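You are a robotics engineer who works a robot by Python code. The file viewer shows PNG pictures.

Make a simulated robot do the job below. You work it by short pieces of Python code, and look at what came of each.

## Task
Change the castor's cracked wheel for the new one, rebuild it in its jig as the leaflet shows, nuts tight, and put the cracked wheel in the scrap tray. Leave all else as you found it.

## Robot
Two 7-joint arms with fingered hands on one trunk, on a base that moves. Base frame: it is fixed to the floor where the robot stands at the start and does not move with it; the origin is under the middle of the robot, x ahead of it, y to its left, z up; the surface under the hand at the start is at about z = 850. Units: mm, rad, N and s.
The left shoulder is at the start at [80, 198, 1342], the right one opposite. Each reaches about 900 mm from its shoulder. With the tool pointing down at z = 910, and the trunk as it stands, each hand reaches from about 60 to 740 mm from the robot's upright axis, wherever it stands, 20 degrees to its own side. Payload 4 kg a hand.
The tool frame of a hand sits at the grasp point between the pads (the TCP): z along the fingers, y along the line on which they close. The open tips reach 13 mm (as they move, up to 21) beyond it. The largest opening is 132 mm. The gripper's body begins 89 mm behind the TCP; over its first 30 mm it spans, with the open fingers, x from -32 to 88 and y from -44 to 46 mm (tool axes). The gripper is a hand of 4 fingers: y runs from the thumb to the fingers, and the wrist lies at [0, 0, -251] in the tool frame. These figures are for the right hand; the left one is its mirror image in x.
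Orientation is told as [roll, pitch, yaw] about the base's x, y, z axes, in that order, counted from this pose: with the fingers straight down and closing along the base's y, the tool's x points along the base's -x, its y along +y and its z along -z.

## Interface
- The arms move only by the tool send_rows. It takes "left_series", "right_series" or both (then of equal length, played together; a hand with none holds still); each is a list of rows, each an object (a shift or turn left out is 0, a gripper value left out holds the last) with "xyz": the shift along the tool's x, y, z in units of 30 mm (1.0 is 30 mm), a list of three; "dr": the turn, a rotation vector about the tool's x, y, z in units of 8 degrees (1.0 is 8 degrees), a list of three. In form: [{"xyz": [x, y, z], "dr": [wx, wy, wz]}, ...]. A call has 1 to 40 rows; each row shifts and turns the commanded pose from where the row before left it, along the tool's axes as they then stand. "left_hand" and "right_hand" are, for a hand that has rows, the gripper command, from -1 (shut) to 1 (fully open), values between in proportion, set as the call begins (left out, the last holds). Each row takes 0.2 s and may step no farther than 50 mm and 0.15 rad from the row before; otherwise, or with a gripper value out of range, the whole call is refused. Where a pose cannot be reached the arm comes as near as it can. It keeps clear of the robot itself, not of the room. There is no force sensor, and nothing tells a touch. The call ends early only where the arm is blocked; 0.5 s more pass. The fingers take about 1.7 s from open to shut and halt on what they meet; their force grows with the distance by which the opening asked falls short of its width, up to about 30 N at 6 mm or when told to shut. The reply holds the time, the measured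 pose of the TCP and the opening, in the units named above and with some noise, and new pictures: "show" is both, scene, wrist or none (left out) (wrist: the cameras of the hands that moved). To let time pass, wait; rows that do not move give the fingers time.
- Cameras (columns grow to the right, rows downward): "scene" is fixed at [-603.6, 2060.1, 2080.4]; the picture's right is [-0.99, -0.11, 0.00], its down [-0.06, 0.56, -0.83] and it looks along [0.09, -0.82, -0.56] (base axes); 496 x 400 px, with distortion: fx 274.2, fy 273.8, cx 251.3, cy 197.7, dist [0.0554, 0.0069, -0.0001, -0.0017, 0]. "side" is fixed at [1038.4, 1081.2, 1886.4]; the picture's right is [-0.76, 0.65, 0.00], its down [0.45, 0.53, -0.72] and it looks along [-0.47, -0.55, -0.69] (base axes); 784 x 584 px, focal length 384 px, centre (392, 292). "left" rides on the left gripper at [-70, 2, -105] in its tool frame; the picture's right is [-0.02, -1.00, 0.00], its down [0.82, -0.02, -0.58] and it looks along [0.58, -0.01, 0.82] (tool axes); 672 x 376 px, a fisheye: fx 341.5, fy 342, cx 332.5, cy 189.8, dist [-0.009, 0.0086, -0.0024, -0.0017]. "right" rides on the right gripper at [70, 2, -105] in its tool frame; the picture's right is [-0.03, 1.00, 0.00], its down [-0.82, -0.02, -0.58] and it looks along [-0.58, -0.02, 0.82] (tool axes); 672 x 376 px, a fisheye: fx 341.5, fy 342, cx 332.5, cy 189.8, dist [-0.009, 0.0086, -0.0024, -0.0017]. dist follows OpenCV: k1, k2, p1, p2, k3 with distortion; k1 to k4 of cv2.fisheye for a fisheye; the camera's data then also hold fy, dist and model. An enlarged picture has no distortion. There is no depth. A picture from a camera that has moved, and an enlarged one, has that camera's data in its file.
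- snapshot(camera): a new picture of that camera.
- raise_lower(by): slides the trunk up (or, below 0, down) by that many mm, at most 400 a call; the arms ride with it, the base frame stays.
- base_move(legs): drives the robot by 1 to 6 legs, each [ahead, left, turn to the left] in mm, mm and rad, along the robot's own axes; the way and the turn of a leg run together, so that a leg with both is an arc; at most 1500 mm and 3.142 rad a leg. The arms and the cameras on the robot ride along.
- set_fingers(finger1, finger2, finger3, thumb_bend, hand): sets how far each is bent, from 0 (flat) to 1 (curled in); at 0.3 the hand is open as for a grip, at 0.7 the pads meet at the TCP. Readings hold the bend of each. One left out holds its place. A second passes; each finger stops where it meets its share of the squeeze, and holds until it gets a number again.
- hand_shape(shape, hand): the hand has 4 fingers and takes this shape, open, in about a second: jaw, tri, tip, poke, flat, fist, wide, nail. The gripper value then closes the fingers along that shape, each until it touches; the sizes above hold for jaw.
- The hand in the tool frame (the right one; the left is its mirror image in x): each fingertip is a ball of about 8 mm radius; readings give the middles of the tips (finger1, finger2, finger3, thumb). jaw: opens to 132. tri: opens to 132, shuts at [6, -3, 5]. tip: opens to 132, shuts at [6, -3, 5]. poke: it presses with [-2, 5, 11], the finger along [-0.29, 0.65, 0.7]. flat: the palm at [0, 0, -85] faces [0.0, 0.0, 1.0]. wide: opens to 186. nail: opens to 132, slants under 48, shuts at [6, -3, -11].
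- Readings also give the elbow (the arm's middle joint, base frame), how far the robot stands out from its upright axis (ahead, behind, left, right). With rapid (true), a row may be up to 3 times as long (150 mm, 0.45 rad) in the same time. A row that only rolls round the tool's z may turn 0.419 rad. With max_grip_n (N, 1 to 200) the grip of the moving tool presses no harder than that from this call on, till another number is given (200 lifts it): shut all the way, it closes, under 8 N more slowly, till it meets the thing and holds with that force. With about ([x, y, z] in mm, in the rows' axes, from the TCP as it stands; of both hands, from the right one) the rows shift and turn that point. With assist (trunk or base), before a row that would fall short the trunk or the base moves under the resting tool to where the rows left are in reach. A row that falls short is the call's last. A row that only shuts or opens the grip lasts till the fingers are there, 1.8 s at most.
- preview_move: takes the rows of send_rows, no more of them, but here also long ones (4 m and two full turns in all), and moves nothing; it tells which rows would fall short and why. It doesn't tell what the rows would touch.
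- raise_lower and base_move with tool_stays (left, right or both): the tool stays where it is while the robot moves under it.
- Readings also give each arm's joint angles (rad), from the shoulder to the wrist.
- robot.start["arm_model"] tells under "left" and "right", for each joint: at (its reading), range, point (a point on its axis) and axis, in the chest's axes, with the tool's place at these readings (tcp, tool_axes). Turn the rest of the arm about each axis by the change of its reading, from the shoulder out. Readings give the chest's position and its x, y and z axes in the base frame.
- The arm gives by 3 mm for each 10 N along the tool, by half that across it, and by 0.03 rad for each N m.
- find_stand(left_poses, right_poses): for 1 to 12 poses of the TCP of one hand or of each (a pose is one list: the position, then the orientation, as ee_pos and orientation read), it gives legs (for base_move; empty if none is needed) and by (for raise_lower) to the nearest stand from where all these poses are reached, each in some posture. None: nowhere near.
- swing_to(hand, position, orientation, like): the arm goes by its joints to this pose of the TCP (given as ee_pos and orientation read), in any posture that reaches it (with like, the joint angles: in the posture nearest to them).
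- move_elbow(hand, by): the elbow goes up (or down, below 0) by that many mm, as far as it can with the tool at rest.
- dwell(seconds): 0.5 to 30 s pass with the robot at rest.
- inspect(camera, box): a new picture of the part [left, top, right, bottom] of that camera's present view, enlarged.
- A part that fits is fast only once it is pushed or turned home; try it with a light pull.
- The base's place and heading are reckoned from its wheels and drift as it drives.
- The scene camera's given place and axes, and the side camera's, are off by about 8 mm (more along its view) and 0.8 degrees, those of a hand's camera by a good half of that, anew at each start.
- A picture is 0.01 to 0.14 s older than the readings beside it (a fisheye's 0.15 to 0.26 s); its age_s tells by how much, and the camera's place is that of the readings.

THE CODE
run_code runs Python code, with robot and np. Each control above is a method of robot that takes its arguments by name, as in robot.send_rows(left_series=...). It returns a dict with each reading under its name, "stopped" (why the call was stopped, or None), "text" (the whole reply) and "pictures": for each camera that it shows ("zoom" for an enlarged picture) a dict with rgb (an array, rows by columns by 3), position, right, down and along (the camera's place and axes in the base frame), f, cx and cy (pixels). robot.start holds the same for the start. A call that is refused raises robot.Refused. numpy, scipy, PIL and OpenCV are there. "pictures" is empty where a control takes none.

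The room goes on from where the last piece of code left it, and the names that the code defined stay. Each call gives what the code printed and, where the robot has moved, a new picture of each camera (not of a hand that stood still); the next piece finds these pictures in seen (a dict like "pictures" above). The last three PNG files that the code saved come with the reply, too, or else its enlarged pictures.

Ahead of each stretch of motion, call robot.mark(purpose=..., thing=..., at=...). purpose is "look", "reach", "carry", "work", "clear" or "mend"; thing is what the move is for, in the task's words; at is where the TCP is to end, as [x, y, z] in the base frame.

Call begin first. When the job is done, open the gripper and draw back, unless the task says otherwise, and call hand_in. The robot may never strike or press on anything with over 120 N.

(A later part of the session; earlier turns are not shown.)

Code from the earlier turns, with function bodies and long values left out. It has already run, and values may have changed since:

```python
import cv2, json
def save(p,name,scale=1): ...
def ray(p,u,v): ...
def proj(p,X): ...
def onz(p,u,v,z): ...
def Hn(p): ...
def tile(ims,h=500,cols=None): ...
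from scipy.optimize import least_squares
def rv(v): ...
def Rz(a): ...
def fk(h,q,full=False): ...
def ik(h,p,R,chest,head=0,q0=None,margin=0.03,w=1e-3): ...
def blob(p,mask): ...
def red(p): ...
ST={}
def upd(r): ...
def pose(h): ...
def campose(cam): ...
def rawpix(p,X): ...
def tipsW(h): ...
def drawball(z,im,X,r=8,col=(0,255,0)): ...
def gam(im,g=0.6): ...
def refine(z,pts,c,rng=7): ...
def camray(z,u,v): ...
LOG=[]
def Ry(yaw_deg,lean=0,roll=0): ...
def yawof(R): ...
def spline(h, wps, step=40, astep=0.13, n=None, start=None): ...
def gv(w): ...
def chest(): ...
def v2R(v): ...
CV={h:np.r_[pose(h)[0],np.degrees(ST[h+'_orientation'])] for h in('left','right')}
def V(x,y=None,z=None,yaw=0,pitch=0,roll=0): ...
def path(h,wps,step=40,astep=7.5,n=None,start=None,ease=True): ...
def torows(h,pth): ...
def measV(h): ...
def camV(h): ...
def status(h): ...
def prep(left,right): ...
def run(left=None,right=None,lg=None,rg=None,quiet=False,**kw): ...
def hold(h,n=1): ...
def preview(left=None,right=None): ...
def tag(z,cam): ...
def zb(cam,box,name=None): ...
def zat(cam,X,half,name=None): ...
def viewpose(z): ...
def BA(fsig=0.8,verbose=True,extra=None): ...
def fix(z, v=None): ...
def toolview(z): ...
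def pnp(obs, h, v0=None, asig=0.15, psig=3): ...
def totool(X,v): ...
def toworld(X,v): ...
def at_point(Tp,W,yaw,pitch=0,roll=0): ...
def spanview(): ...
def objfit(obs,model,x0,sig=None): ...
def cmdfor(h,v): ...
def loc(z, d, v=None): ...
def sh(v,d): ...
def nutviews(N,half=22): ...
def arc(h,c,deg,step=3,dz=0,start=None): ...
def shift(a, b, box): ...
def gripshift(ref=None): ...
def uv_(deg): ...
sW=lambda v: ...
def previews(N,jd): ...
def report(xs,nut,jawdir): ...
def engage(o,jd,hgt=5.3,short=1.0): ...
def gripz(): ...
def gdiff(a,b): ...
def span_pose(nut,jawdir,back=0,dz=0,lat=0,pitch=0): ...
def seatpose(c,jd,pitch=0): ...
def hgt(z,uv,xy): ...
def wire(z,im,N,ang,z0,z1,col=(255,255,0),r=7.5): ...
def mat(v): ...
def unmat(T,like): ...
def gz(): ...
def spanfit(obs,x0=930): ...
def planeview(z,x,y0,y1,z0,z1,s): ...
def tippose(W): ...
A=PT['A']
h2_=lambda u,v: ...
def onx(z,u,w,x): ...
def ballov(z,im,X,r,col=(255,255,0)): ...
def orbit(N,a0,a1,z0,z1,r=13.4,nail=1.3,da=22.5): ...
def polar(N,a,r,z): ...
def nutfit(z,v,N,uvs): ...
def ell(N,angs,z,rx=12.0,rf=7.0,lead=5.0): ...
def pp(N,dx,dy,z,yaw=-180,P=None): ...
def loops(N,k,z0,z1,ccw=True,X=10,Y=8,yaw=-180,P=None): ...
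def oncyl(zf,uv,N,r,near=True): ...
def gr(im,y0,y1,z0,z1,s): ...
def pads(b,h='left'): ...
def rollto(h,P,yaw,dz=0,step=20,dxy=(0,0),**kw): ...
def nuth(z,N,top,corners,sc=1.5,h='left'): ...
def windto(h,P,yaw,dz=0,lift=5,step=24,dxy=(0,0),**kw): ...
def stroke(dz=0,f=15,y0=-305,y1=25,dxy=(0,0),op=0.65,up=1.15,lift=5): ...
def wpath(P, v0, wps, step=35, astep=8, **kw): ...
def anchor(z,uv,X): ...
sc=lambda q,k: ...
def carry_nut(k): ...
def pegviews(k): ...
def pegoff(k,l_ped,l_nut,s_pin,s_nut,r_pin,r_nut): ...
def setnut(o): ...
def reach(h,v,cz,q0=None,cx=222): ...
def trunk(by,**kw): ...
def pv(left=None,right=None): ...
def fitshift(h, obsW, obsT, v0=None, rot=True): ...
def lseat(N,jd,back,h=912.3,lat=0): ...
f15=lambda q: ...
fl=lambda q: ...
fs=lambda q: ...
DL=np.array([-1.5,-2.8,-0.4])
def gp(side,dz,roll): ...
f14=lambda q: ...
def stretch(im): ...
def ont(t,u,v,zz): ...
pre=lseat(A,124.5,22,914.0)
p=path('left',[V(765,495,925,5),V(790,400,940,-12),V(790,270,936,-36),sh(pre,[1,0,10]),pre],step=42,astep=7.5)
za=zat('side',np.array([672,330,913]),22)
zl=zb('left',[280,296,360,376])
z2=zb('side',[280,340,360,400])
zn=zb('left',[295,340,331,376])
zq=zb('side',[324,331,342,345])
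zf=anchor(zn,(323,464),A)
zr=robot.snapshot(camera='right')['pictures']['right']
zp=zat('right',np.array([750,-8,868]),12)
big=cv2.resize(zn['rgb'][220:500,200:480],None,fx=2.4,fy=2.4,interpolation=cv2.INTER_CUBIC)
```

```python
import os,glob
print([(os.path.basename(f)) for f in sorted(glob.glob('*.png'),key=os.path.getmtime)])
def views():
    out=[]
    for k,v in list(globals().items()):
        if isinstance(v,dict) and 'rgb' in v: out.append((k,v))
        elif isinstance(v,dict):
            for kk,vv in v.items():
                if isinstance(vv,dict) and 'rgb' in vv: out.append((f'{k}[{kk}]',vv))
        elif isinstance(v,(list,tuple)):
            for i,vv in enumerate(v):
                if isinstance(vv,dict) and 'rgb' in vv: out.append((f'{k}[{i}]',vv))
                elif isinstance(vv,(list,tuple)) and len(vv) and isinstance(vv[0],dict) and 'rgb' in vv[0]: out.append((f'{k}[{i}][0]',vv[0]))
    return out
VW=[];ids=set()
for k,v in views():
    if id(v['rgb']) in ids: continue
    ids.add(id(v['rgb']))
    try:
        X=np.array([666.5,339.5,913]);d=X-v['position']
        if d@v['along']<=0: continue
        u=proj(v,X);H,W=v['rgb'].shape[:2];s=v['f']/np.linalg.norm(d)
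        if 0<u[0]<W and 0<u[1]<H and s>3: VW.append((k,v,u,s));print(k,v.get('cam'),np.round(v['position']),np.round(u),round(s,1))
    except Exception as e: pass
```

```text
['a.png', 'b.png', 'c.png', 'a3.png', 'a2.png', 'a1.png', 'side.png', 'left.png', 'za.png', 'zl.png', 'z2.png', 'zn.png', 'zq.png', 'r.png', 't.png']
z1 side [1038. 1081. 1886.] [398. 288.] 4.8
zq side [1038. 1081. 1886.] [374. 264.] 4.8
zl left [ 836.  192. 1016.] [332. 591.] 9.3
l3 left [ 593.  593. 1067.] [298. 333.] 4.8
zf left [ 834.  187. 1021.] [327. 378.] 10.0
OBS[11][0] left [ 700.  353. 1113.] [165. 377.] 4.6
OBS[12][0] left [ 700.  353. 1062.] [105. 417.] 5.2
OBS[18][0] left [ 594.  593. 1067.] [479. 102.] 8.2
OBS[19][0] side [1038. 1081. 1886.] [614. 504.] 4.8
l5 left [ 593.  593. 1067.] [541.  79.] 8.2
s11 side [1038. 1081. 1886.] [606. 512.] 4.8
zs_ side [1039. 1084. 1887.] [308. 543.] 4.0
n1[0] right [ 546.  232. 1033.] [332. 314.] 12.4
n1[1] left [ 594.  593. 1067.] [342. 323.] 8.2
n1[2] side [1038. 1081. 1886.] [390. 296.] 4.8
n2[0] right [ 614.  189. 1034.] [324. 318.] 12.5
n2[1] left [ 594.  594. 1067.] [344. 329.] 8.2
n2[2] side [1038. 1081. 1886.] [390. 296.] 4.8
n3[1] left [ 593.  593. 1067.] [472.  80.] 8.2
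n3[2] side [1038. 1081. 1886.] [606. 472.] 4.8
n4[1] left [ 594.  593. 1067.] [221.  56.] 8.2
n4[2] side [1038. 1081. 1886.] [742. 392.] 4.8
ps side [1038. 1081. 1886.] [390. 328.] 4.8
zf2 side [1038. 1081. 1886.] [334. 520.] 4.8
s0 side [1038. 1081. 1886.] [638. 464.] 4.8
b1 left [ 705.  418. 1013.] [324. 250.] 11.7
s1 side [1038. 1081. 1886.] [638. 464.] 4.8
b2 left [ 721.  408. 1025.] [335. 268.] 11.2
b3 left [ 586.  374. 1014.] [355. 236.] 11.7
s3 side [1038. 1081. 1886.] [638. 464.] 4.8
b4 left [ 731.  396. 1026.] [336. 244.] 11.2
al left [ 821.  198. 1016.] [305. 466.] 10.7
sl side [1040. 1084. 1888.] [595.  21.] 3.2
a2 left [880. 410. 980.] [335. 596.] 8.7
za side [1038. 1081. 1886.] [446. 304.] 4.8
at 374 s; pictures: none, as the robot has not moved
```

```python
ims=[]
for k,v,u,s in VW:
    if k in ('OBS[11][0]','l5','n1[0]','n2[0]','n2[1]','b1','b2','b3','b4','al','a2','zf'):
        h=int(14*s);im=cv2.getRectSubPix(v['rgb'],(2*h,2*h),(float(u[0]),float(u[1])))
        im=cv2.resize(im,(380,380),interpolation=cv2.INTER_CUBIC)[::-1,::-1].copy();im=stretch(im).copy()
        d=v['position']-A;cv2.putText(im,f"{k} az{np.degrees(np.arctan2(d[1],d[0])):.0f}",(5,20),0,.6,(255,255,0),2);ims.append(im)
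while len(ims)%4: ims.append(ims[0]*0)
save(np.vstack([np.hstack(ims[i:i+4]) for i in range(0,len(ims),4)]),'t.png')
```

```text
at 374 s; pictures: t.png
```

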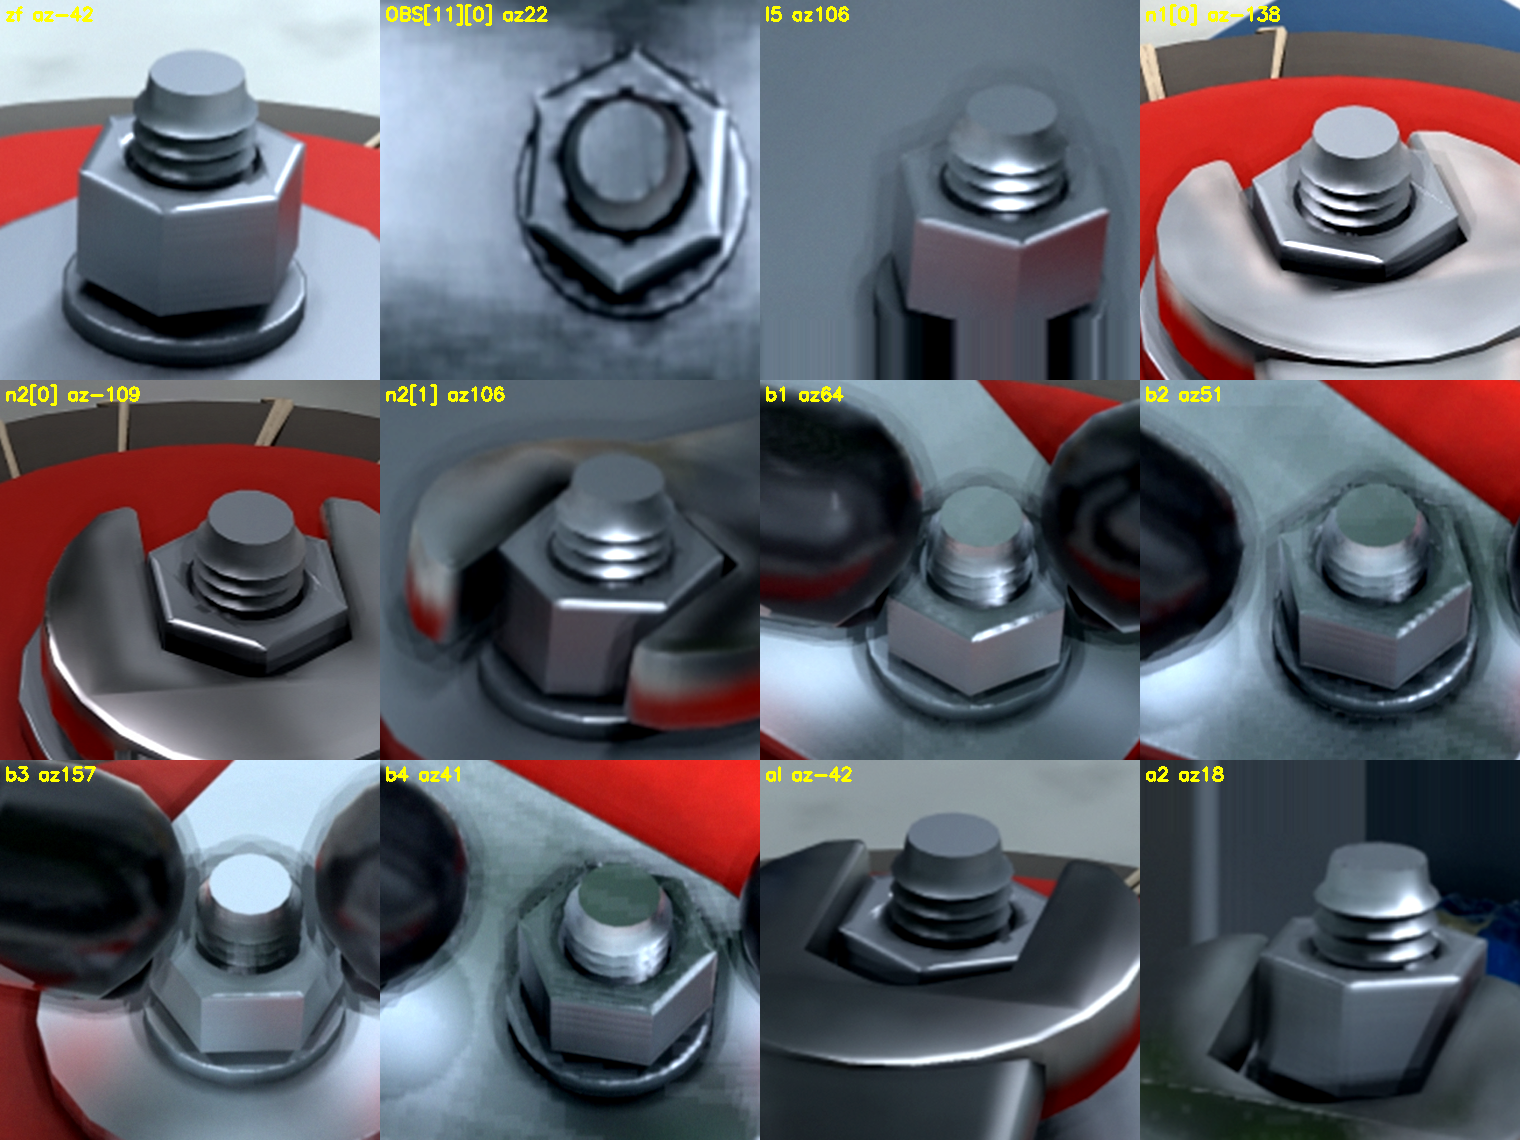

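```python
VD={k:(v,u,s) for k,v,u,s in VW}
def orthoA(k,top_uv=None):
    v,u,s=VD[k];h=int(10*s);im=cv2.getRectSubPix(v['rgb'],(2*h,2*h),(float(u[0]),float(u[1])))
    return cv2.resize(im,(2*h*3,2*h*3),interpolation=cv2.INTER_CUBIC),(u[0]-h+.5,u[1]-h+.5)
KS=['l5','n1[0]','n2[0]','b2','al','zf'];OO={}
can=np.zeros((1300,2000,3),np.uint8)
for i,k in enumerate(KS):
    v,u,s=VD[k];im=cv2.getRectSubPix(v['rgb'],(210,210),(float(u[0]),float(u[1])+15));im=cv2.resize(im,(630,630),interpolation=cv2.INTER_CUBIC)
    x0,y0=(i%3)*650,(i//3)*650;can[y0:y0+630,x0:x0+630]=stretch(im);OO[k]=(x0,y0,u[0]-104.5,u[1]+15-104.5)
save(can,'t.png')
```

```text
at 374 s; pictures: t.png
```

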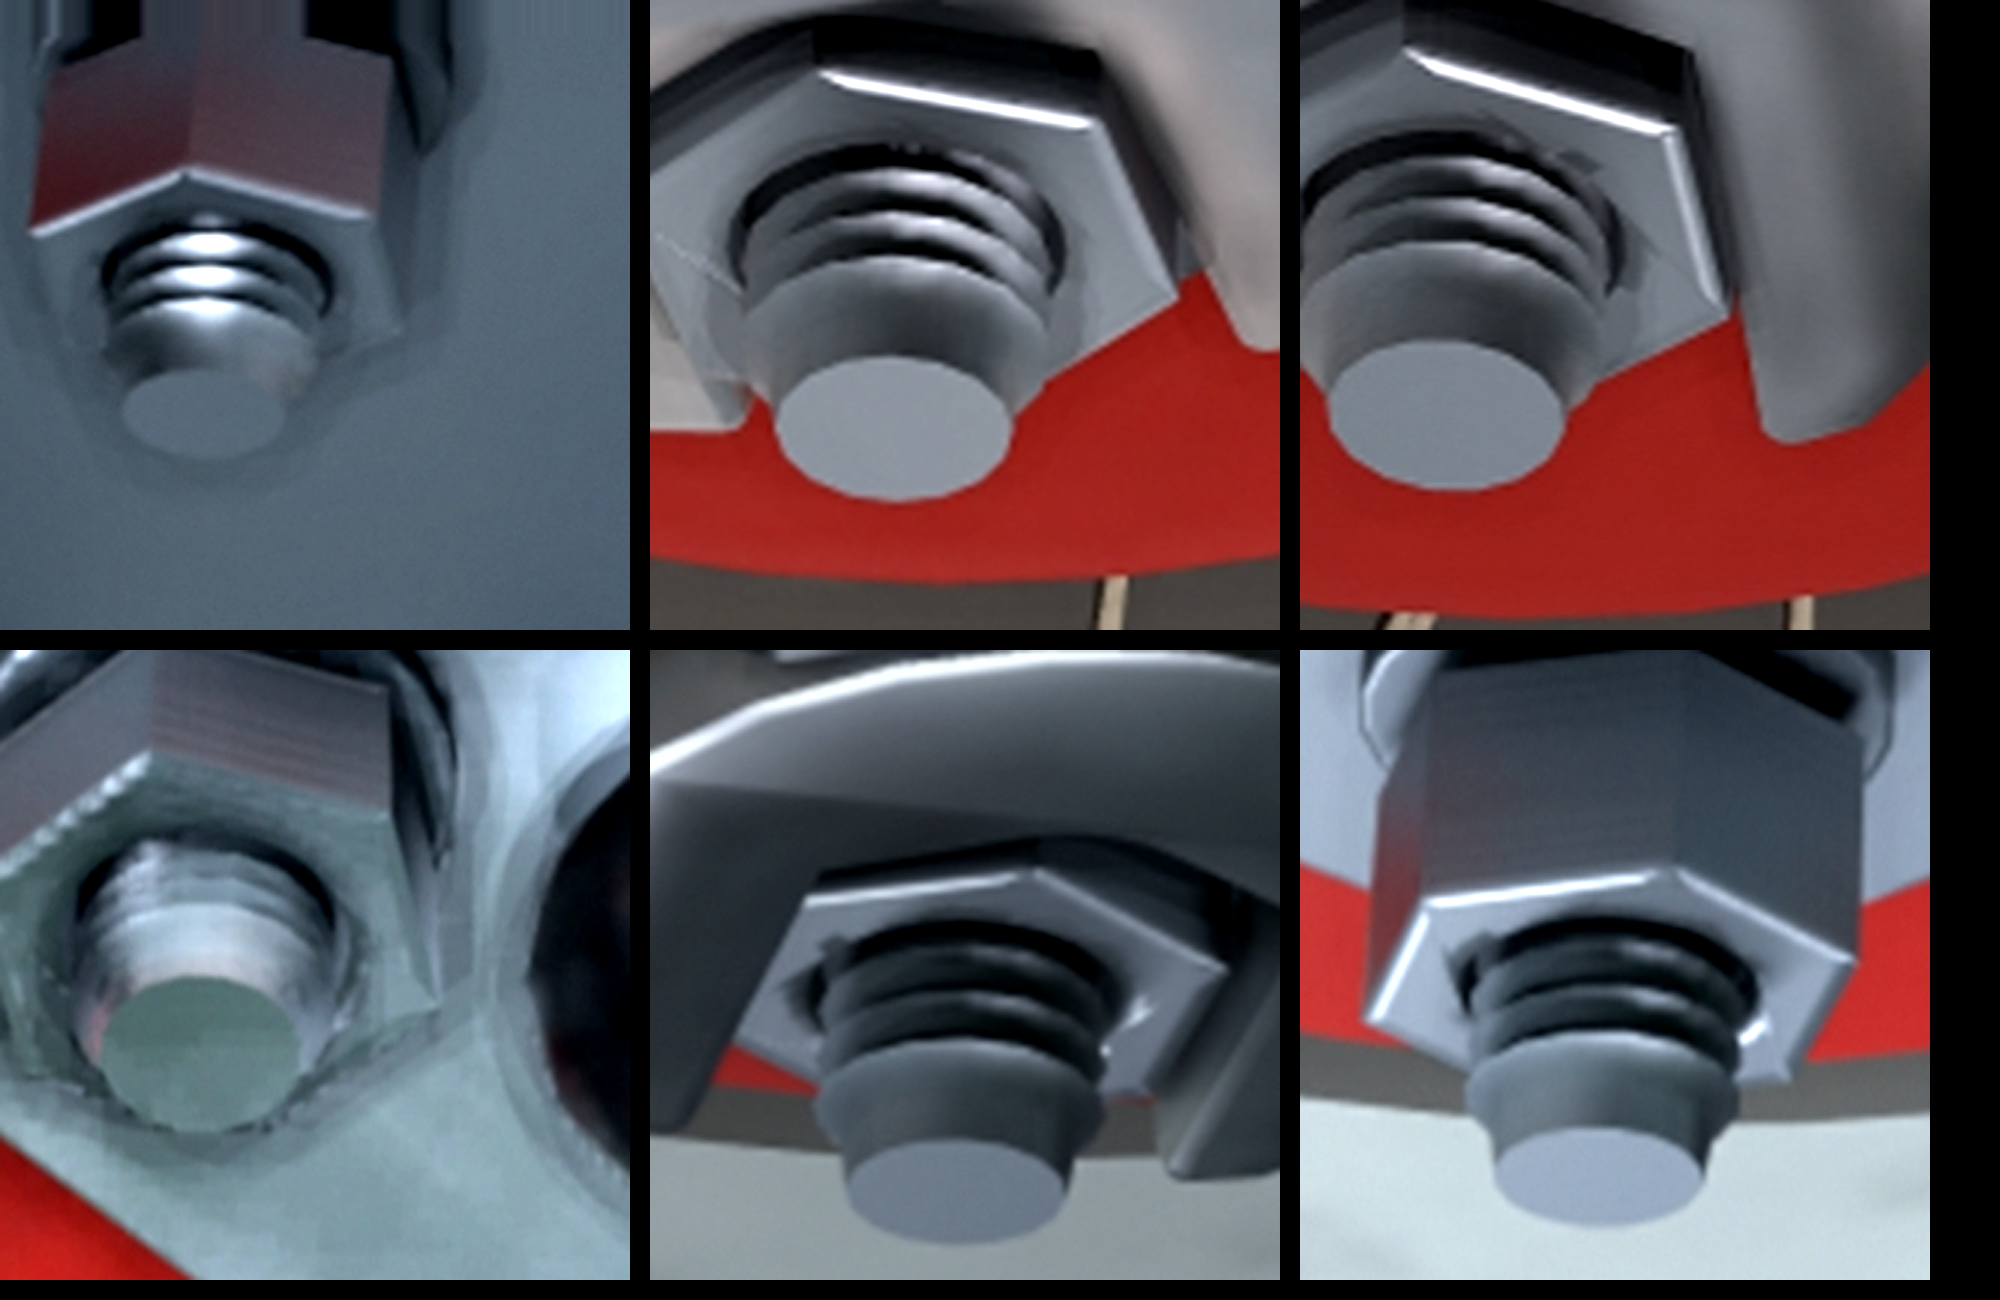

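```python
MM={'l5':((204,414),[(187,171),(30,234),(372,216)]),'n1[0]':((894,428),[(815,70),(1094,121),(1180,298)]),'n2[0]':((1447,414),[(1404,49),(1677,129),(1729,316)]),
'b2':((203,1054),[(150,752),(388,812),(440,1008)]),'al':((955,1191),[(1036,868),(803,900),(1228,968)]),'zf':((1600,1176),[(1674,868),(1424,903),(1855,962),(1364,1020)])}
for k,(top,cs) in MM.items():
    v=VD[k][0];x0,y0,u0,v0=OO[k];f=lambda q:((q[0]-x0-1)/3+u0,(q[1]-y0-1)/3+v0)
    z=dict(v);d=ray(z,*f(top));o=A-z['position'];z['position']=z['position']+o-d*(o@d)
    def F(x):
        E=[]
        for q in cs:
            P=np.array([proj(z,[A[0]+7.5*np.cos(a),A[1]+7.5*np.sin(a),x[0]]) for a in np.radians(x[1]+60*np.arange(6))])
            e=P-np.array(f(q));E+=list(e[np.argmin(np.linalg.norm(e,axis=1))])
        return E
    best=min((least_squares(F,[915,a0]) for a0 in (0,15,30,45)),key=lambda s:s.cost)
    print(k,best.x.round(2),np.abs(best.fun).max().round(1))
```

```text
l5 [915.08  58.4 ] 2.1
n1[0] [915.41  59.32] 4.9
n2[0] [915.47  19.56] 4.0
b2 [915.35  64.34] 3.0
al [915.11   1.41] 9.5
zf [915.09  65.52] 2.1
at 374 s; pictures: none, as the robot has not moved
```

```python
v=VD['a2'][0];print(v['cv'],v['rgb'].shape)
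save(stretch(cv2.resize(v['rgb'],None,fx=1.6,fy=1.6,interpolation=cv2.INTER_CUBIC)),'t.png')
for k,v in views():
    if v.get('cam')=='side' and 'cv' in v or k in('a1','a3','a0','as_'): print(k,v.get('cam'),v['rgb'].shape,round(v['f']))
save(tile([VD[k][0]['rgb'] for k in ('n1[2]','n2[2]','ps')],584),'t2.png')
```

```text
[800.83 384.23 886.07  -0.02   8.01  18.75] (672, 672, 3)
a1 left (672, 672, 3) 608
a0 left (672, 672, 3) 608
a3 left (672, 672, 3) 1306
at 374 s; pictures: t.png
```

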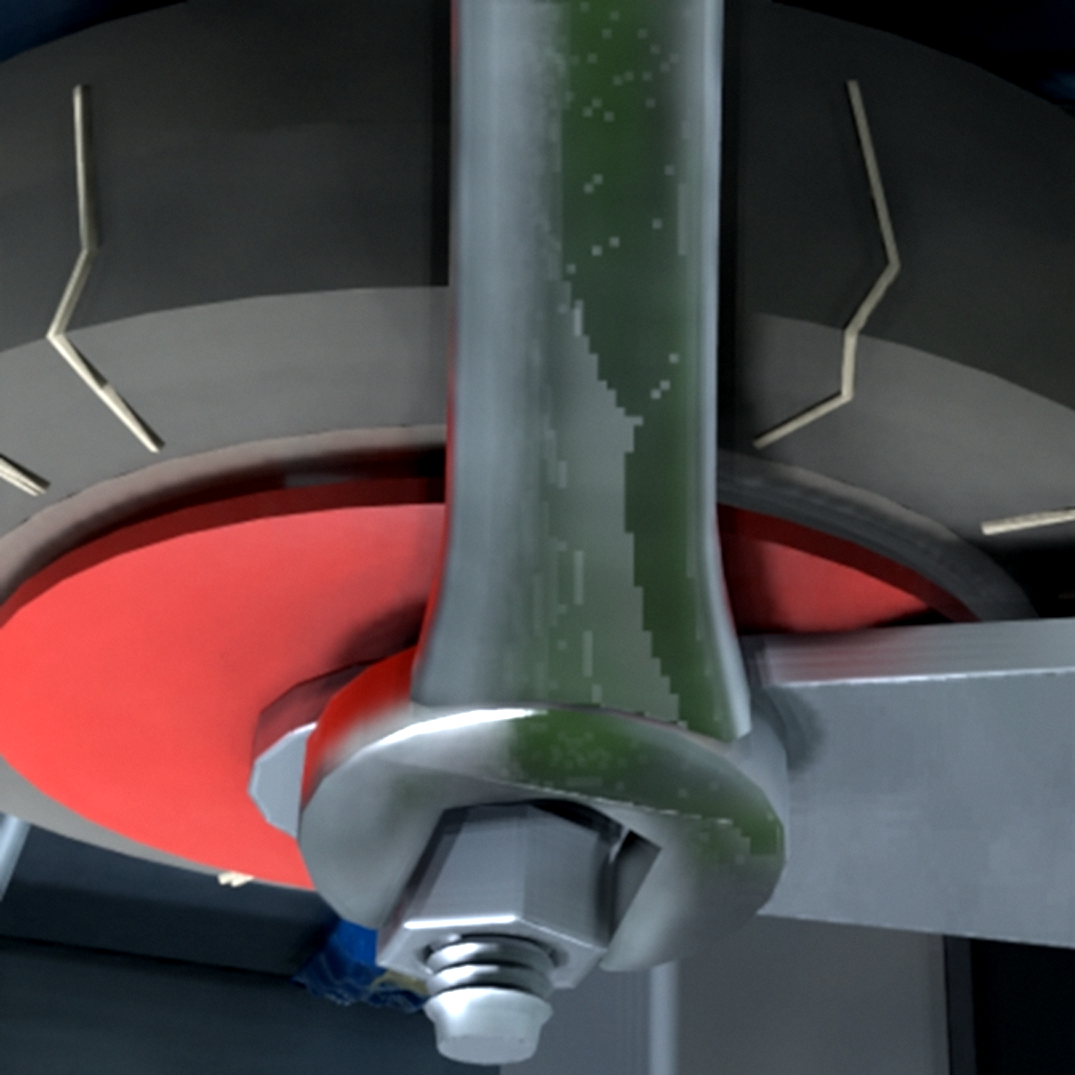

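```python
def rect_leaflet(cam,box):
    return zb(cam,box)
z_a=zb('side',[200,340,300,415]);z_b=zb('side',[230,400,330,475]);z_c=zb('side',[262,425,362,500])
save(z_a,'a.png');save(z_b,'b.png');save(z_c,'c.png')
```

```text
at 374 s; pictures: a.png, b.png, c.png
```

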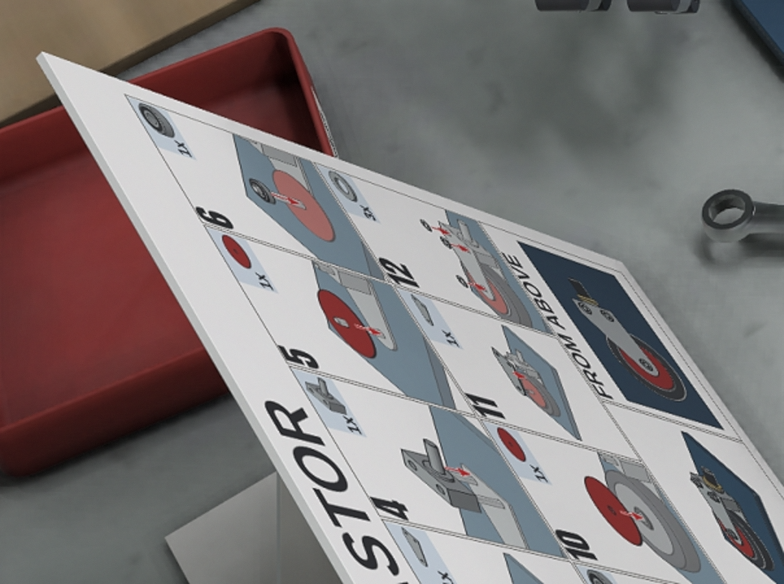

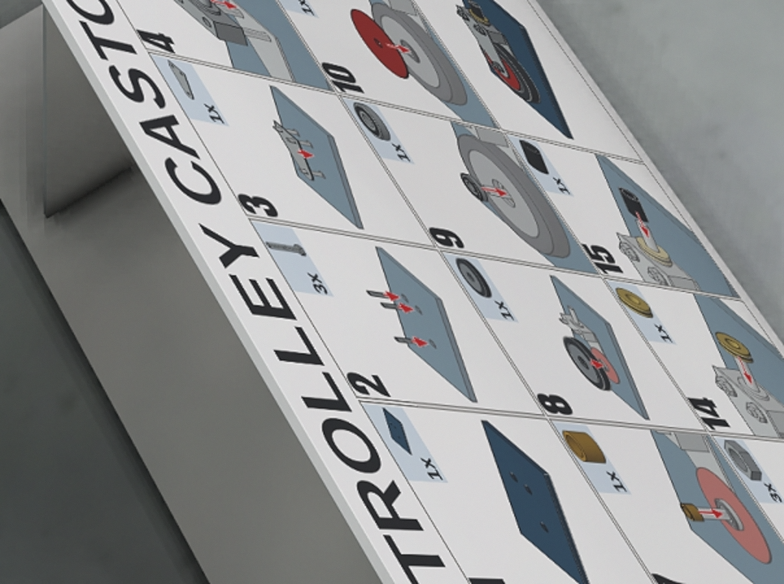

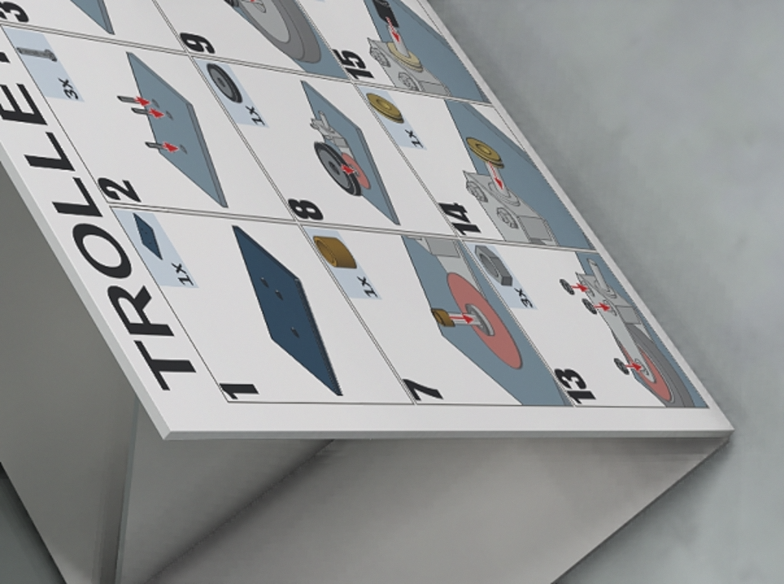

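```python
zs=anchor(z2,(414,335),[753,413,865.9])
for k,uv,zz in (('ring',(131,260),872.2),('tipA',(624,279),871.2),('tipB',(606,321),871.2),('h1',(200,271),870),('h2',(500,287),870),('jigedge',(335,255),865.9),('jigedge2',(150,15),865.9)): print(k,onz(zs,*uv,zz))
zc=zat('scene',np.array([745,405,868]),110);save(gam(zc['rgb']),'a.png')
l=robot.snapshot(camera='left')['pictures']['left'];
zl=zb('left',[150,190,330,370]);save(gam(zl['rgb']),'b.png')
zz=zb('side',[286,358,306,378]);save(gam(zz['rgb']),'c.png')
```

```text
anchor side [-0.6 -0.9  0.8]
ring [808.71 331.88 872.2 ]
tipA [690.72 443.23 871.2 ]
tipB [704.62 452.66 871.2 ]
h1 [793.36 348.88 870.  ]
h2 [722.69 418.5  870.  ]
jigedge [755.39 369.63 865.9 ]
jigedge2 [749.41 241.16 865.9 ]
at 374 s; pictures: a.png, b.png, c.png
```

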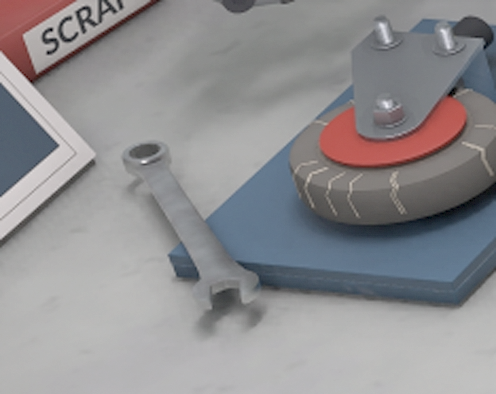

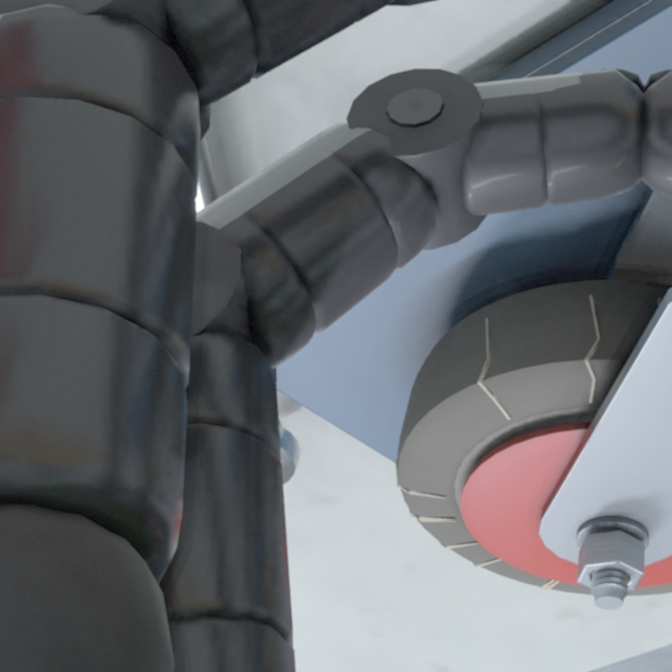

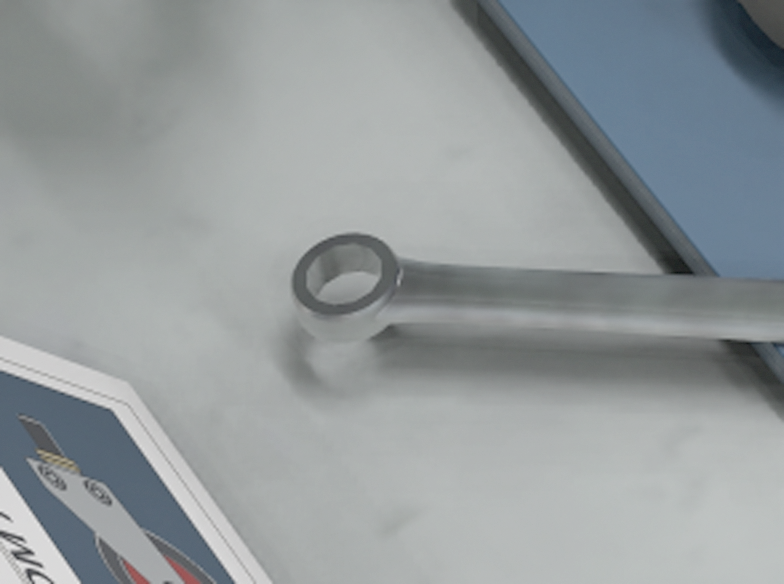

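```python
RG=np.array([808.7,331.9,868.1]);HY=135.6;PR=np.array([-18,0,5.2])
g=at_point(PR,RG+[0,0,1.5]-DL,HY-180,-7);print(g)
robot.mark(purpose='mend',thing='spanner',at=list(g[:3]))
upd(robot.set_fingers(finger1=.6,finger2=.6,finger3=.6,thumb_bend=.6,hand='left'));print(ST['left_fingertips'])
p=path('left',[V(790,290,915,-42,-3),sh(g,[-1,-6,28]),sh(g,[0,0,17])],step=35)
run(left=p+[p[-1]],max_grip_n=14);print(ST['left_fingertips'])
zl=zb('left',[230,60,430,260]);zs2=zat('side',RG+[-10,10,5],40);save(zl,'zl.png');save(gam(zs2['rgb']),'t.png')
```

```text
[796.98 347.64 872.97   0.    -7.   -44.4 ]
[[-17.1, 11.5, -5.8], [18.2, 11.3, -5.8], [16.9, -10.0, -5.9], [-19.5, -14.4, -4.9]]
377.4 l cmd [797.  347.6 890.    0.   -7.  -44.4] err [-2.08 -3.24 -0.47 -0.17  0.3   0.45] camerr [-1.8  -1.98 -0.87 -0.18  0.14  0.43] w 31.1 q [0.344, 0.133, 1.122, 0.483, 0.815, -2.08, 1.183] chestz 1308.9
[[-17.5, 23.4, 4.1], [18.1, 22.1, 4.5], [18.2, -21.4, 3.9], [-18.6, -23.6, 4.7]]
at 377 s; pictures: scene, left, side, zl.png, t.png
```

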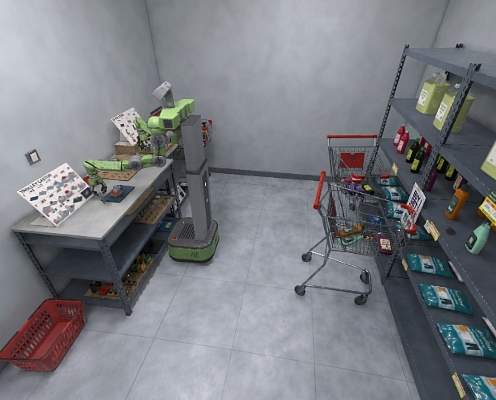

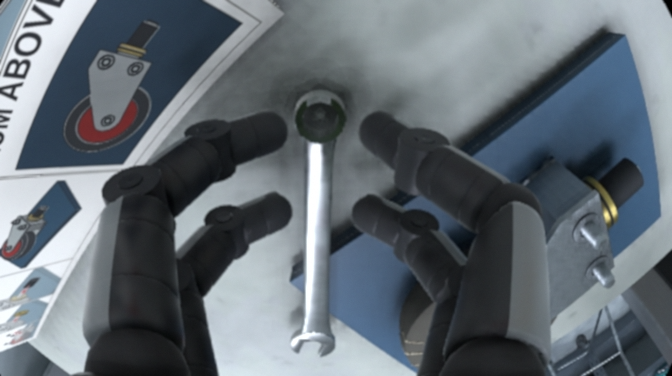

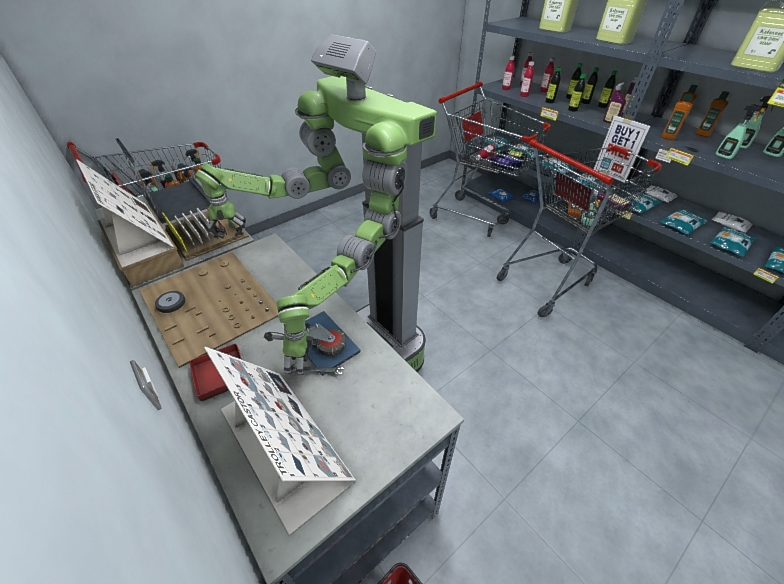

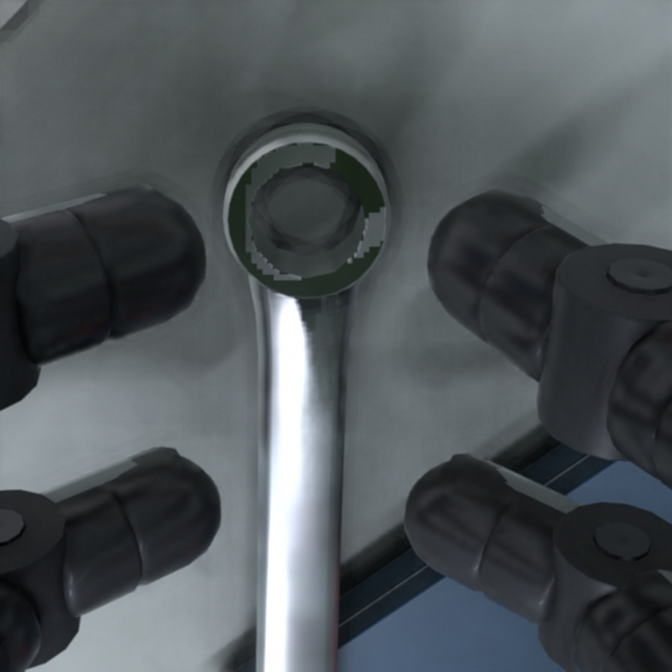

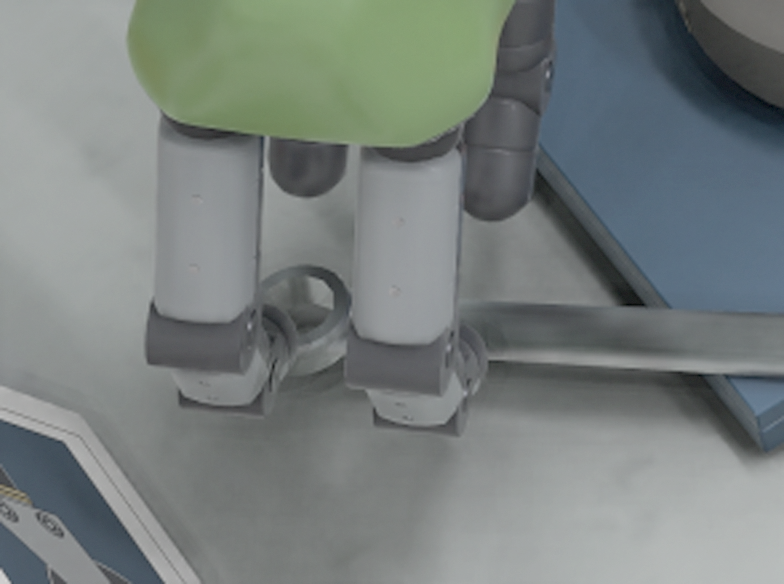

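```python
t=toolview(zl)
for zz in (16,18,20): print(zz,ont(t,306,220,zz),np.linalg.norm(ont(t,224,216,zz+2)-ont(t,389,216,zz+2)),ont(t,297,650,zz-5))
print('balls',ont(t,492,256,4.5),ont(t,142,254,4.5),ont(t,459,509,4.5),ont(t,166,504,4.5))
vm=measV('left');print('pred',totool(RG+[0,0,4.2],vm),totool(RG+[0,0,4.2],camV('left')))
zf=fix(zs2);T=tipsW('left')
print([proj(zf,x).round(0) for x in T],proj(zf,RG+[0,0,4.2]))
# ring top in the tool frame from both views, the side view tied to the thumb and finger3 tips
def F(x):
    v=vm+np.r_[x[:3],0,0,0];X=RG+[0,0,4.2]+np.r_[x[3:5],0]
    E=list(np.cross(X-zf['position'],ray(zf,306,304))/.3)
    E+=list(np.cross(toworld(ST['left_fingertips'][3],v)-zf['position'],ray(zf,307,158))/.5)+list(np.cross(toworld(ST['left_fingertips'][2],v)-zf['position'],ray(zf,498,184))/.5)
    E+=list(np.cross(totool(X,v)-t['position'],ray(t,306,220))/.3)
    return np.r_[E,x[:3]/3]
s=least_squares(F,np.zeros(5));print(s.x,s.fun.round(1),totool(RG+[0,0,4.2]+np.r_[s.x[3:5],0],vm+np.r_[s.x[:3],0,0,0]))
```

```text
16 [-18.    1.3  16. ] 20.859391766211033 [53.38  2.1  11.  ]
18 [-17.12   1.36  18.  ] 21.192591168028166 [55.5   2.18 13.  ]
20 [-16.24   1.42  20.  ] 21.525790569845306 [57.63  2.26 15.  ]
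balls [-19.24 -20.55   4.5 ] [-18.29  19.83   4.5 ] [ 18.35 -20.14   4.5 ] [18.73 19.66  4.5 ]
pred [-16.48   0.63  19.25] [-17.14  -0.46  18.98]
[array([260., 348.]), array([444., 364.]), array([493., 180.]), array([312., 153.])] [298.17 296.22]
[0.32 1.8  1.16 0.25 2.62] [-0.   1.1 -0.8 -0.7 -2.2  1.9  0.8  0.3 -0.4 -0.8 -1.1  0.4  0.1  0.6  0.4] [-15.72   1.18  20.34]
at 377 s; pictures: none, as the robot has not moved
```

```python
c=CV['left'];d=v2R(c)@np.array([2.6,1.6,17.2]);g=sh(c,d)
run(left=[sh(c,d*[1,1,.45]),sh(c,d*[1,1,.85]),g,g])
zl0=zb('left',[230,60,430,260]);zs0=zat('side',RG+[-10,10,5],40)
upd(robot.set_fingers(finger1=.72,finger2=.70,finger3=.70,thumb_bend=.72,hand='left'));print(ST['time_s'],ST['left_fingertips'],ST['left_bend'])
zl=zb('left',[230,60,430,260]);zs2=zat('side',RG+[-10,10,5],40);save(tile([zl0,zl],672),'zl.png');save(tile([gam(zs0['rgb']),gam(zs2['rgb'])],584),'t.png')
```

```text
378.3 l cmd [797.8 349.1 872.6   0.   -7.  -44.4] err [-2.06 -1.13 -0.98 -0.23  0.18  0.45] camerr [-1.2  -2.25 -0.44 -0.24 -0.02  0.41] w 33.0 q [0.347, 0.14, 1.077, 0.489, 0.787, -2.03, 1.148] chestz 1308.8
379.6 [[-18.2, 23.4, 7.8], [17.6, 14.5, 7.1], [18.1, -9.3, 5.9], [-19.2, -6.8, 4.9]] [0.6, 0.65, 0.69, 0.7]
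at 380 s; pictures: scene, left, side, zl.png, t.png
```

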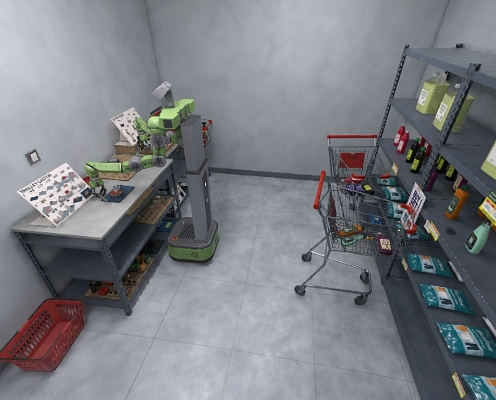

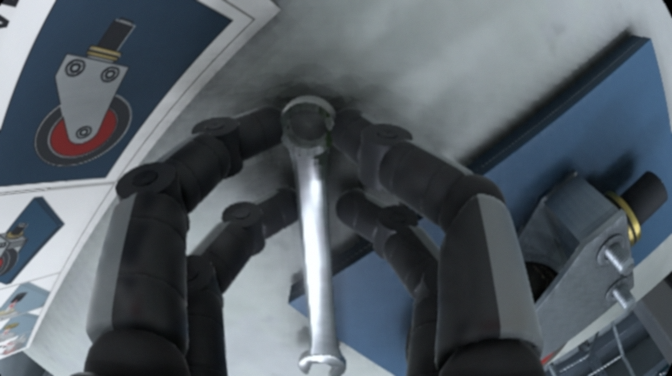

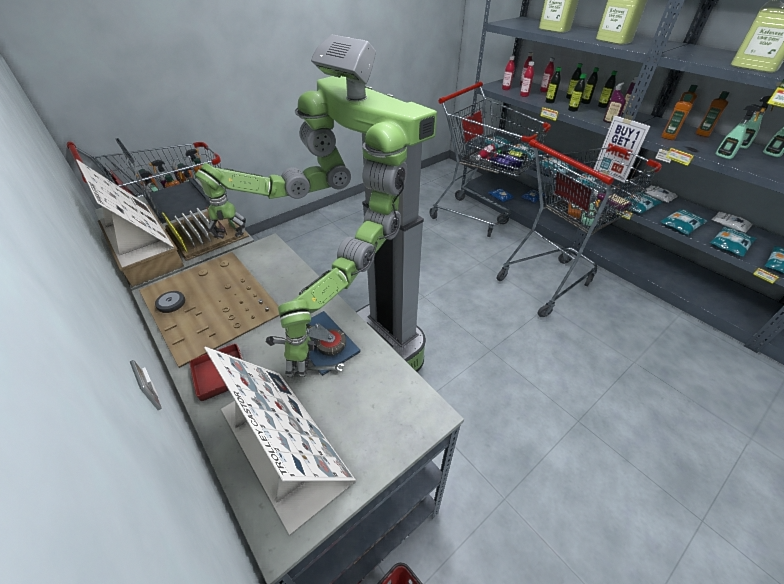

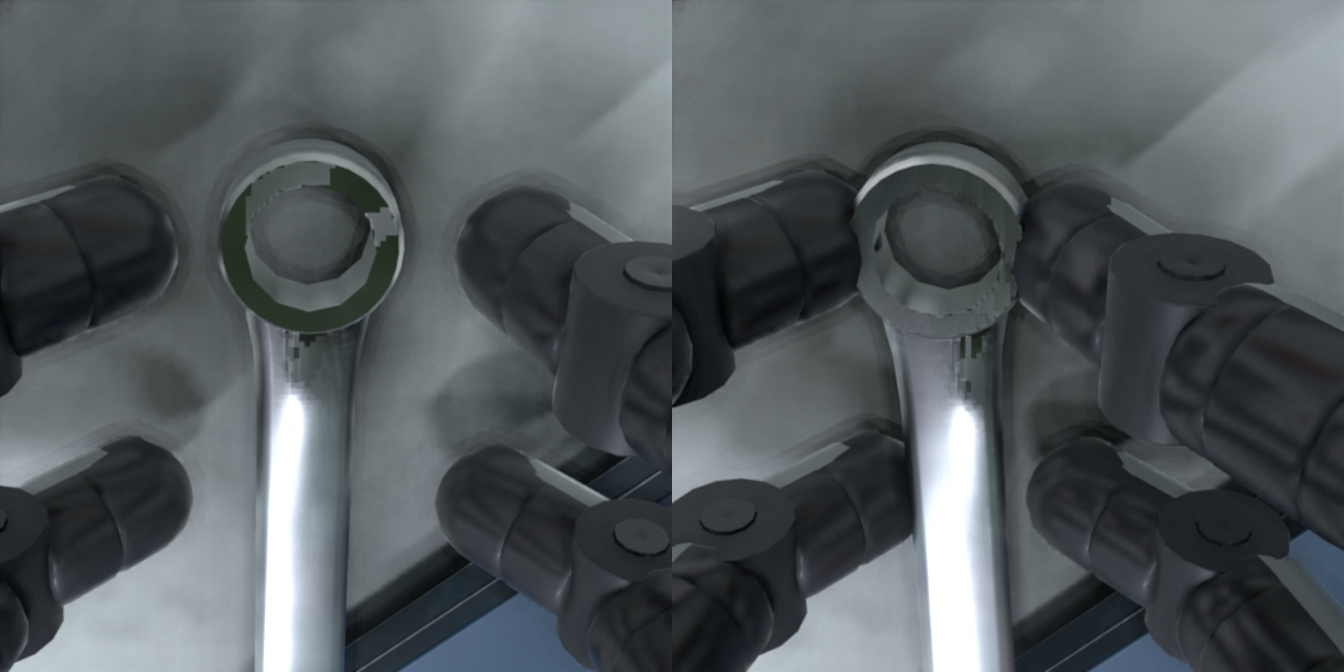

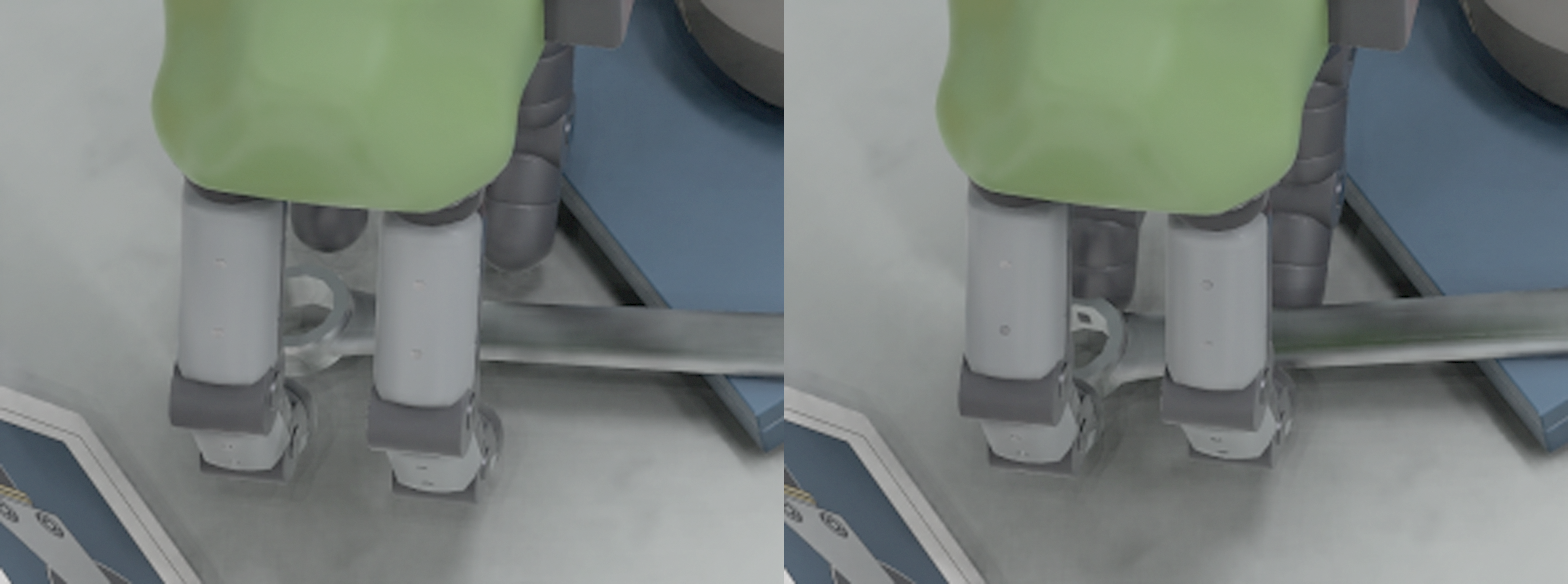

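```python
r=upd(robot.snapshot(camera='left'));print(ST['time_s'],ST['left_fingertips'],ST['left_bend'],ST['left_grip_width'])
zl=zb('left',[200,70,440,376]);zs2=zat('side',np.array([750,390,870]),95);save(gam(zl['rgb']),'zl.png');save(gam(zs2['rgb']),'t.png')
```

```text
379.6 [[-18.2, 23.4, 7.8], [17.6, 14.5, 7.1], [18.1, -9.3, 5.9], [-19.2, -6.8, 4.9]] [0.6, 0.65, 0.69, 0.7] 14.7
at 380 s; pictures: zl.png, t.png
```

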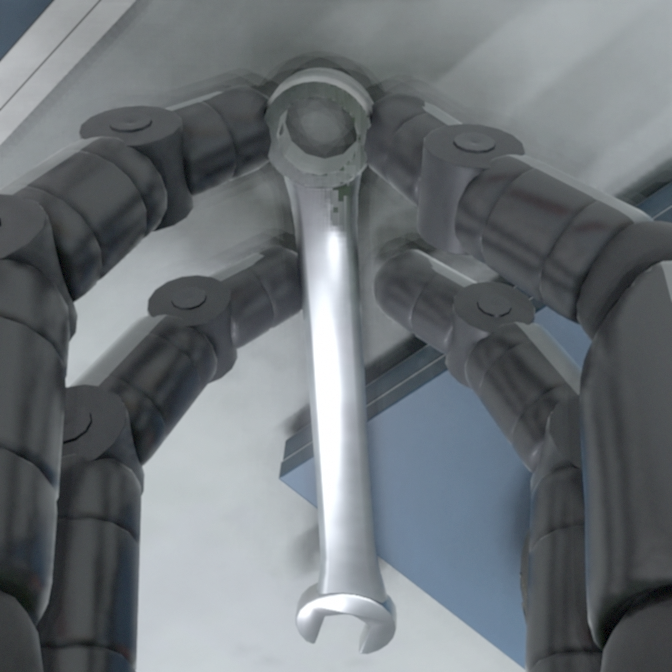

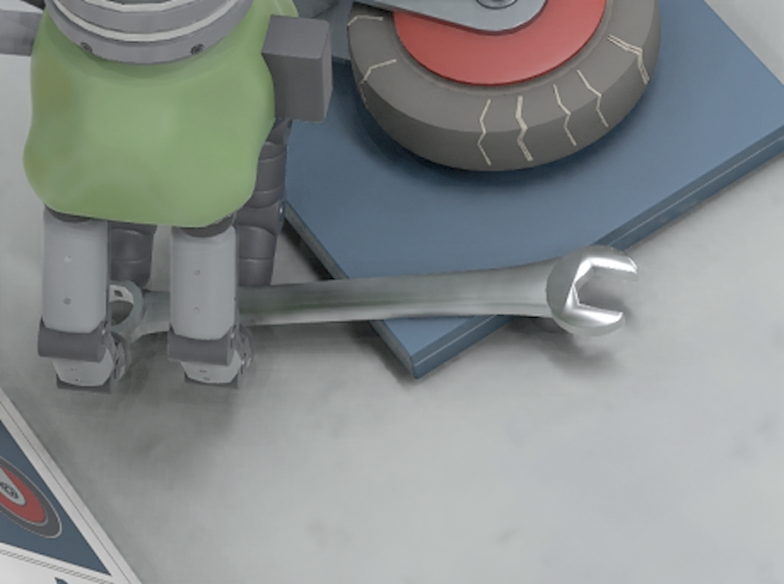

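```python
upd(robot.set_fingers(finger1=.72,thumb_bend=.665,hand='left'));print(ST['time_s'],ST['left_fingertips'],ST['left_bend'],ST['left_grip_width'])
zl=zb('left',[200,70,440,376]);zs2=zat('side',np.array([750,390,870]),95);save(gam(zl['rgb']),'zl.png');save(gam(zs2['rgb']),'t.png')
```

```text
380.9 [[-18.6, 24.3, 7.1], [18.4, 15.2, 7.6], [17.9, -7.4, 5.0], [-18.2, -13.4, 5.0]] [0.6, 0.65, 0.71, 0.66] 22.5
at 381 s; pictures: scene, left, side, zl.png, t.png
```

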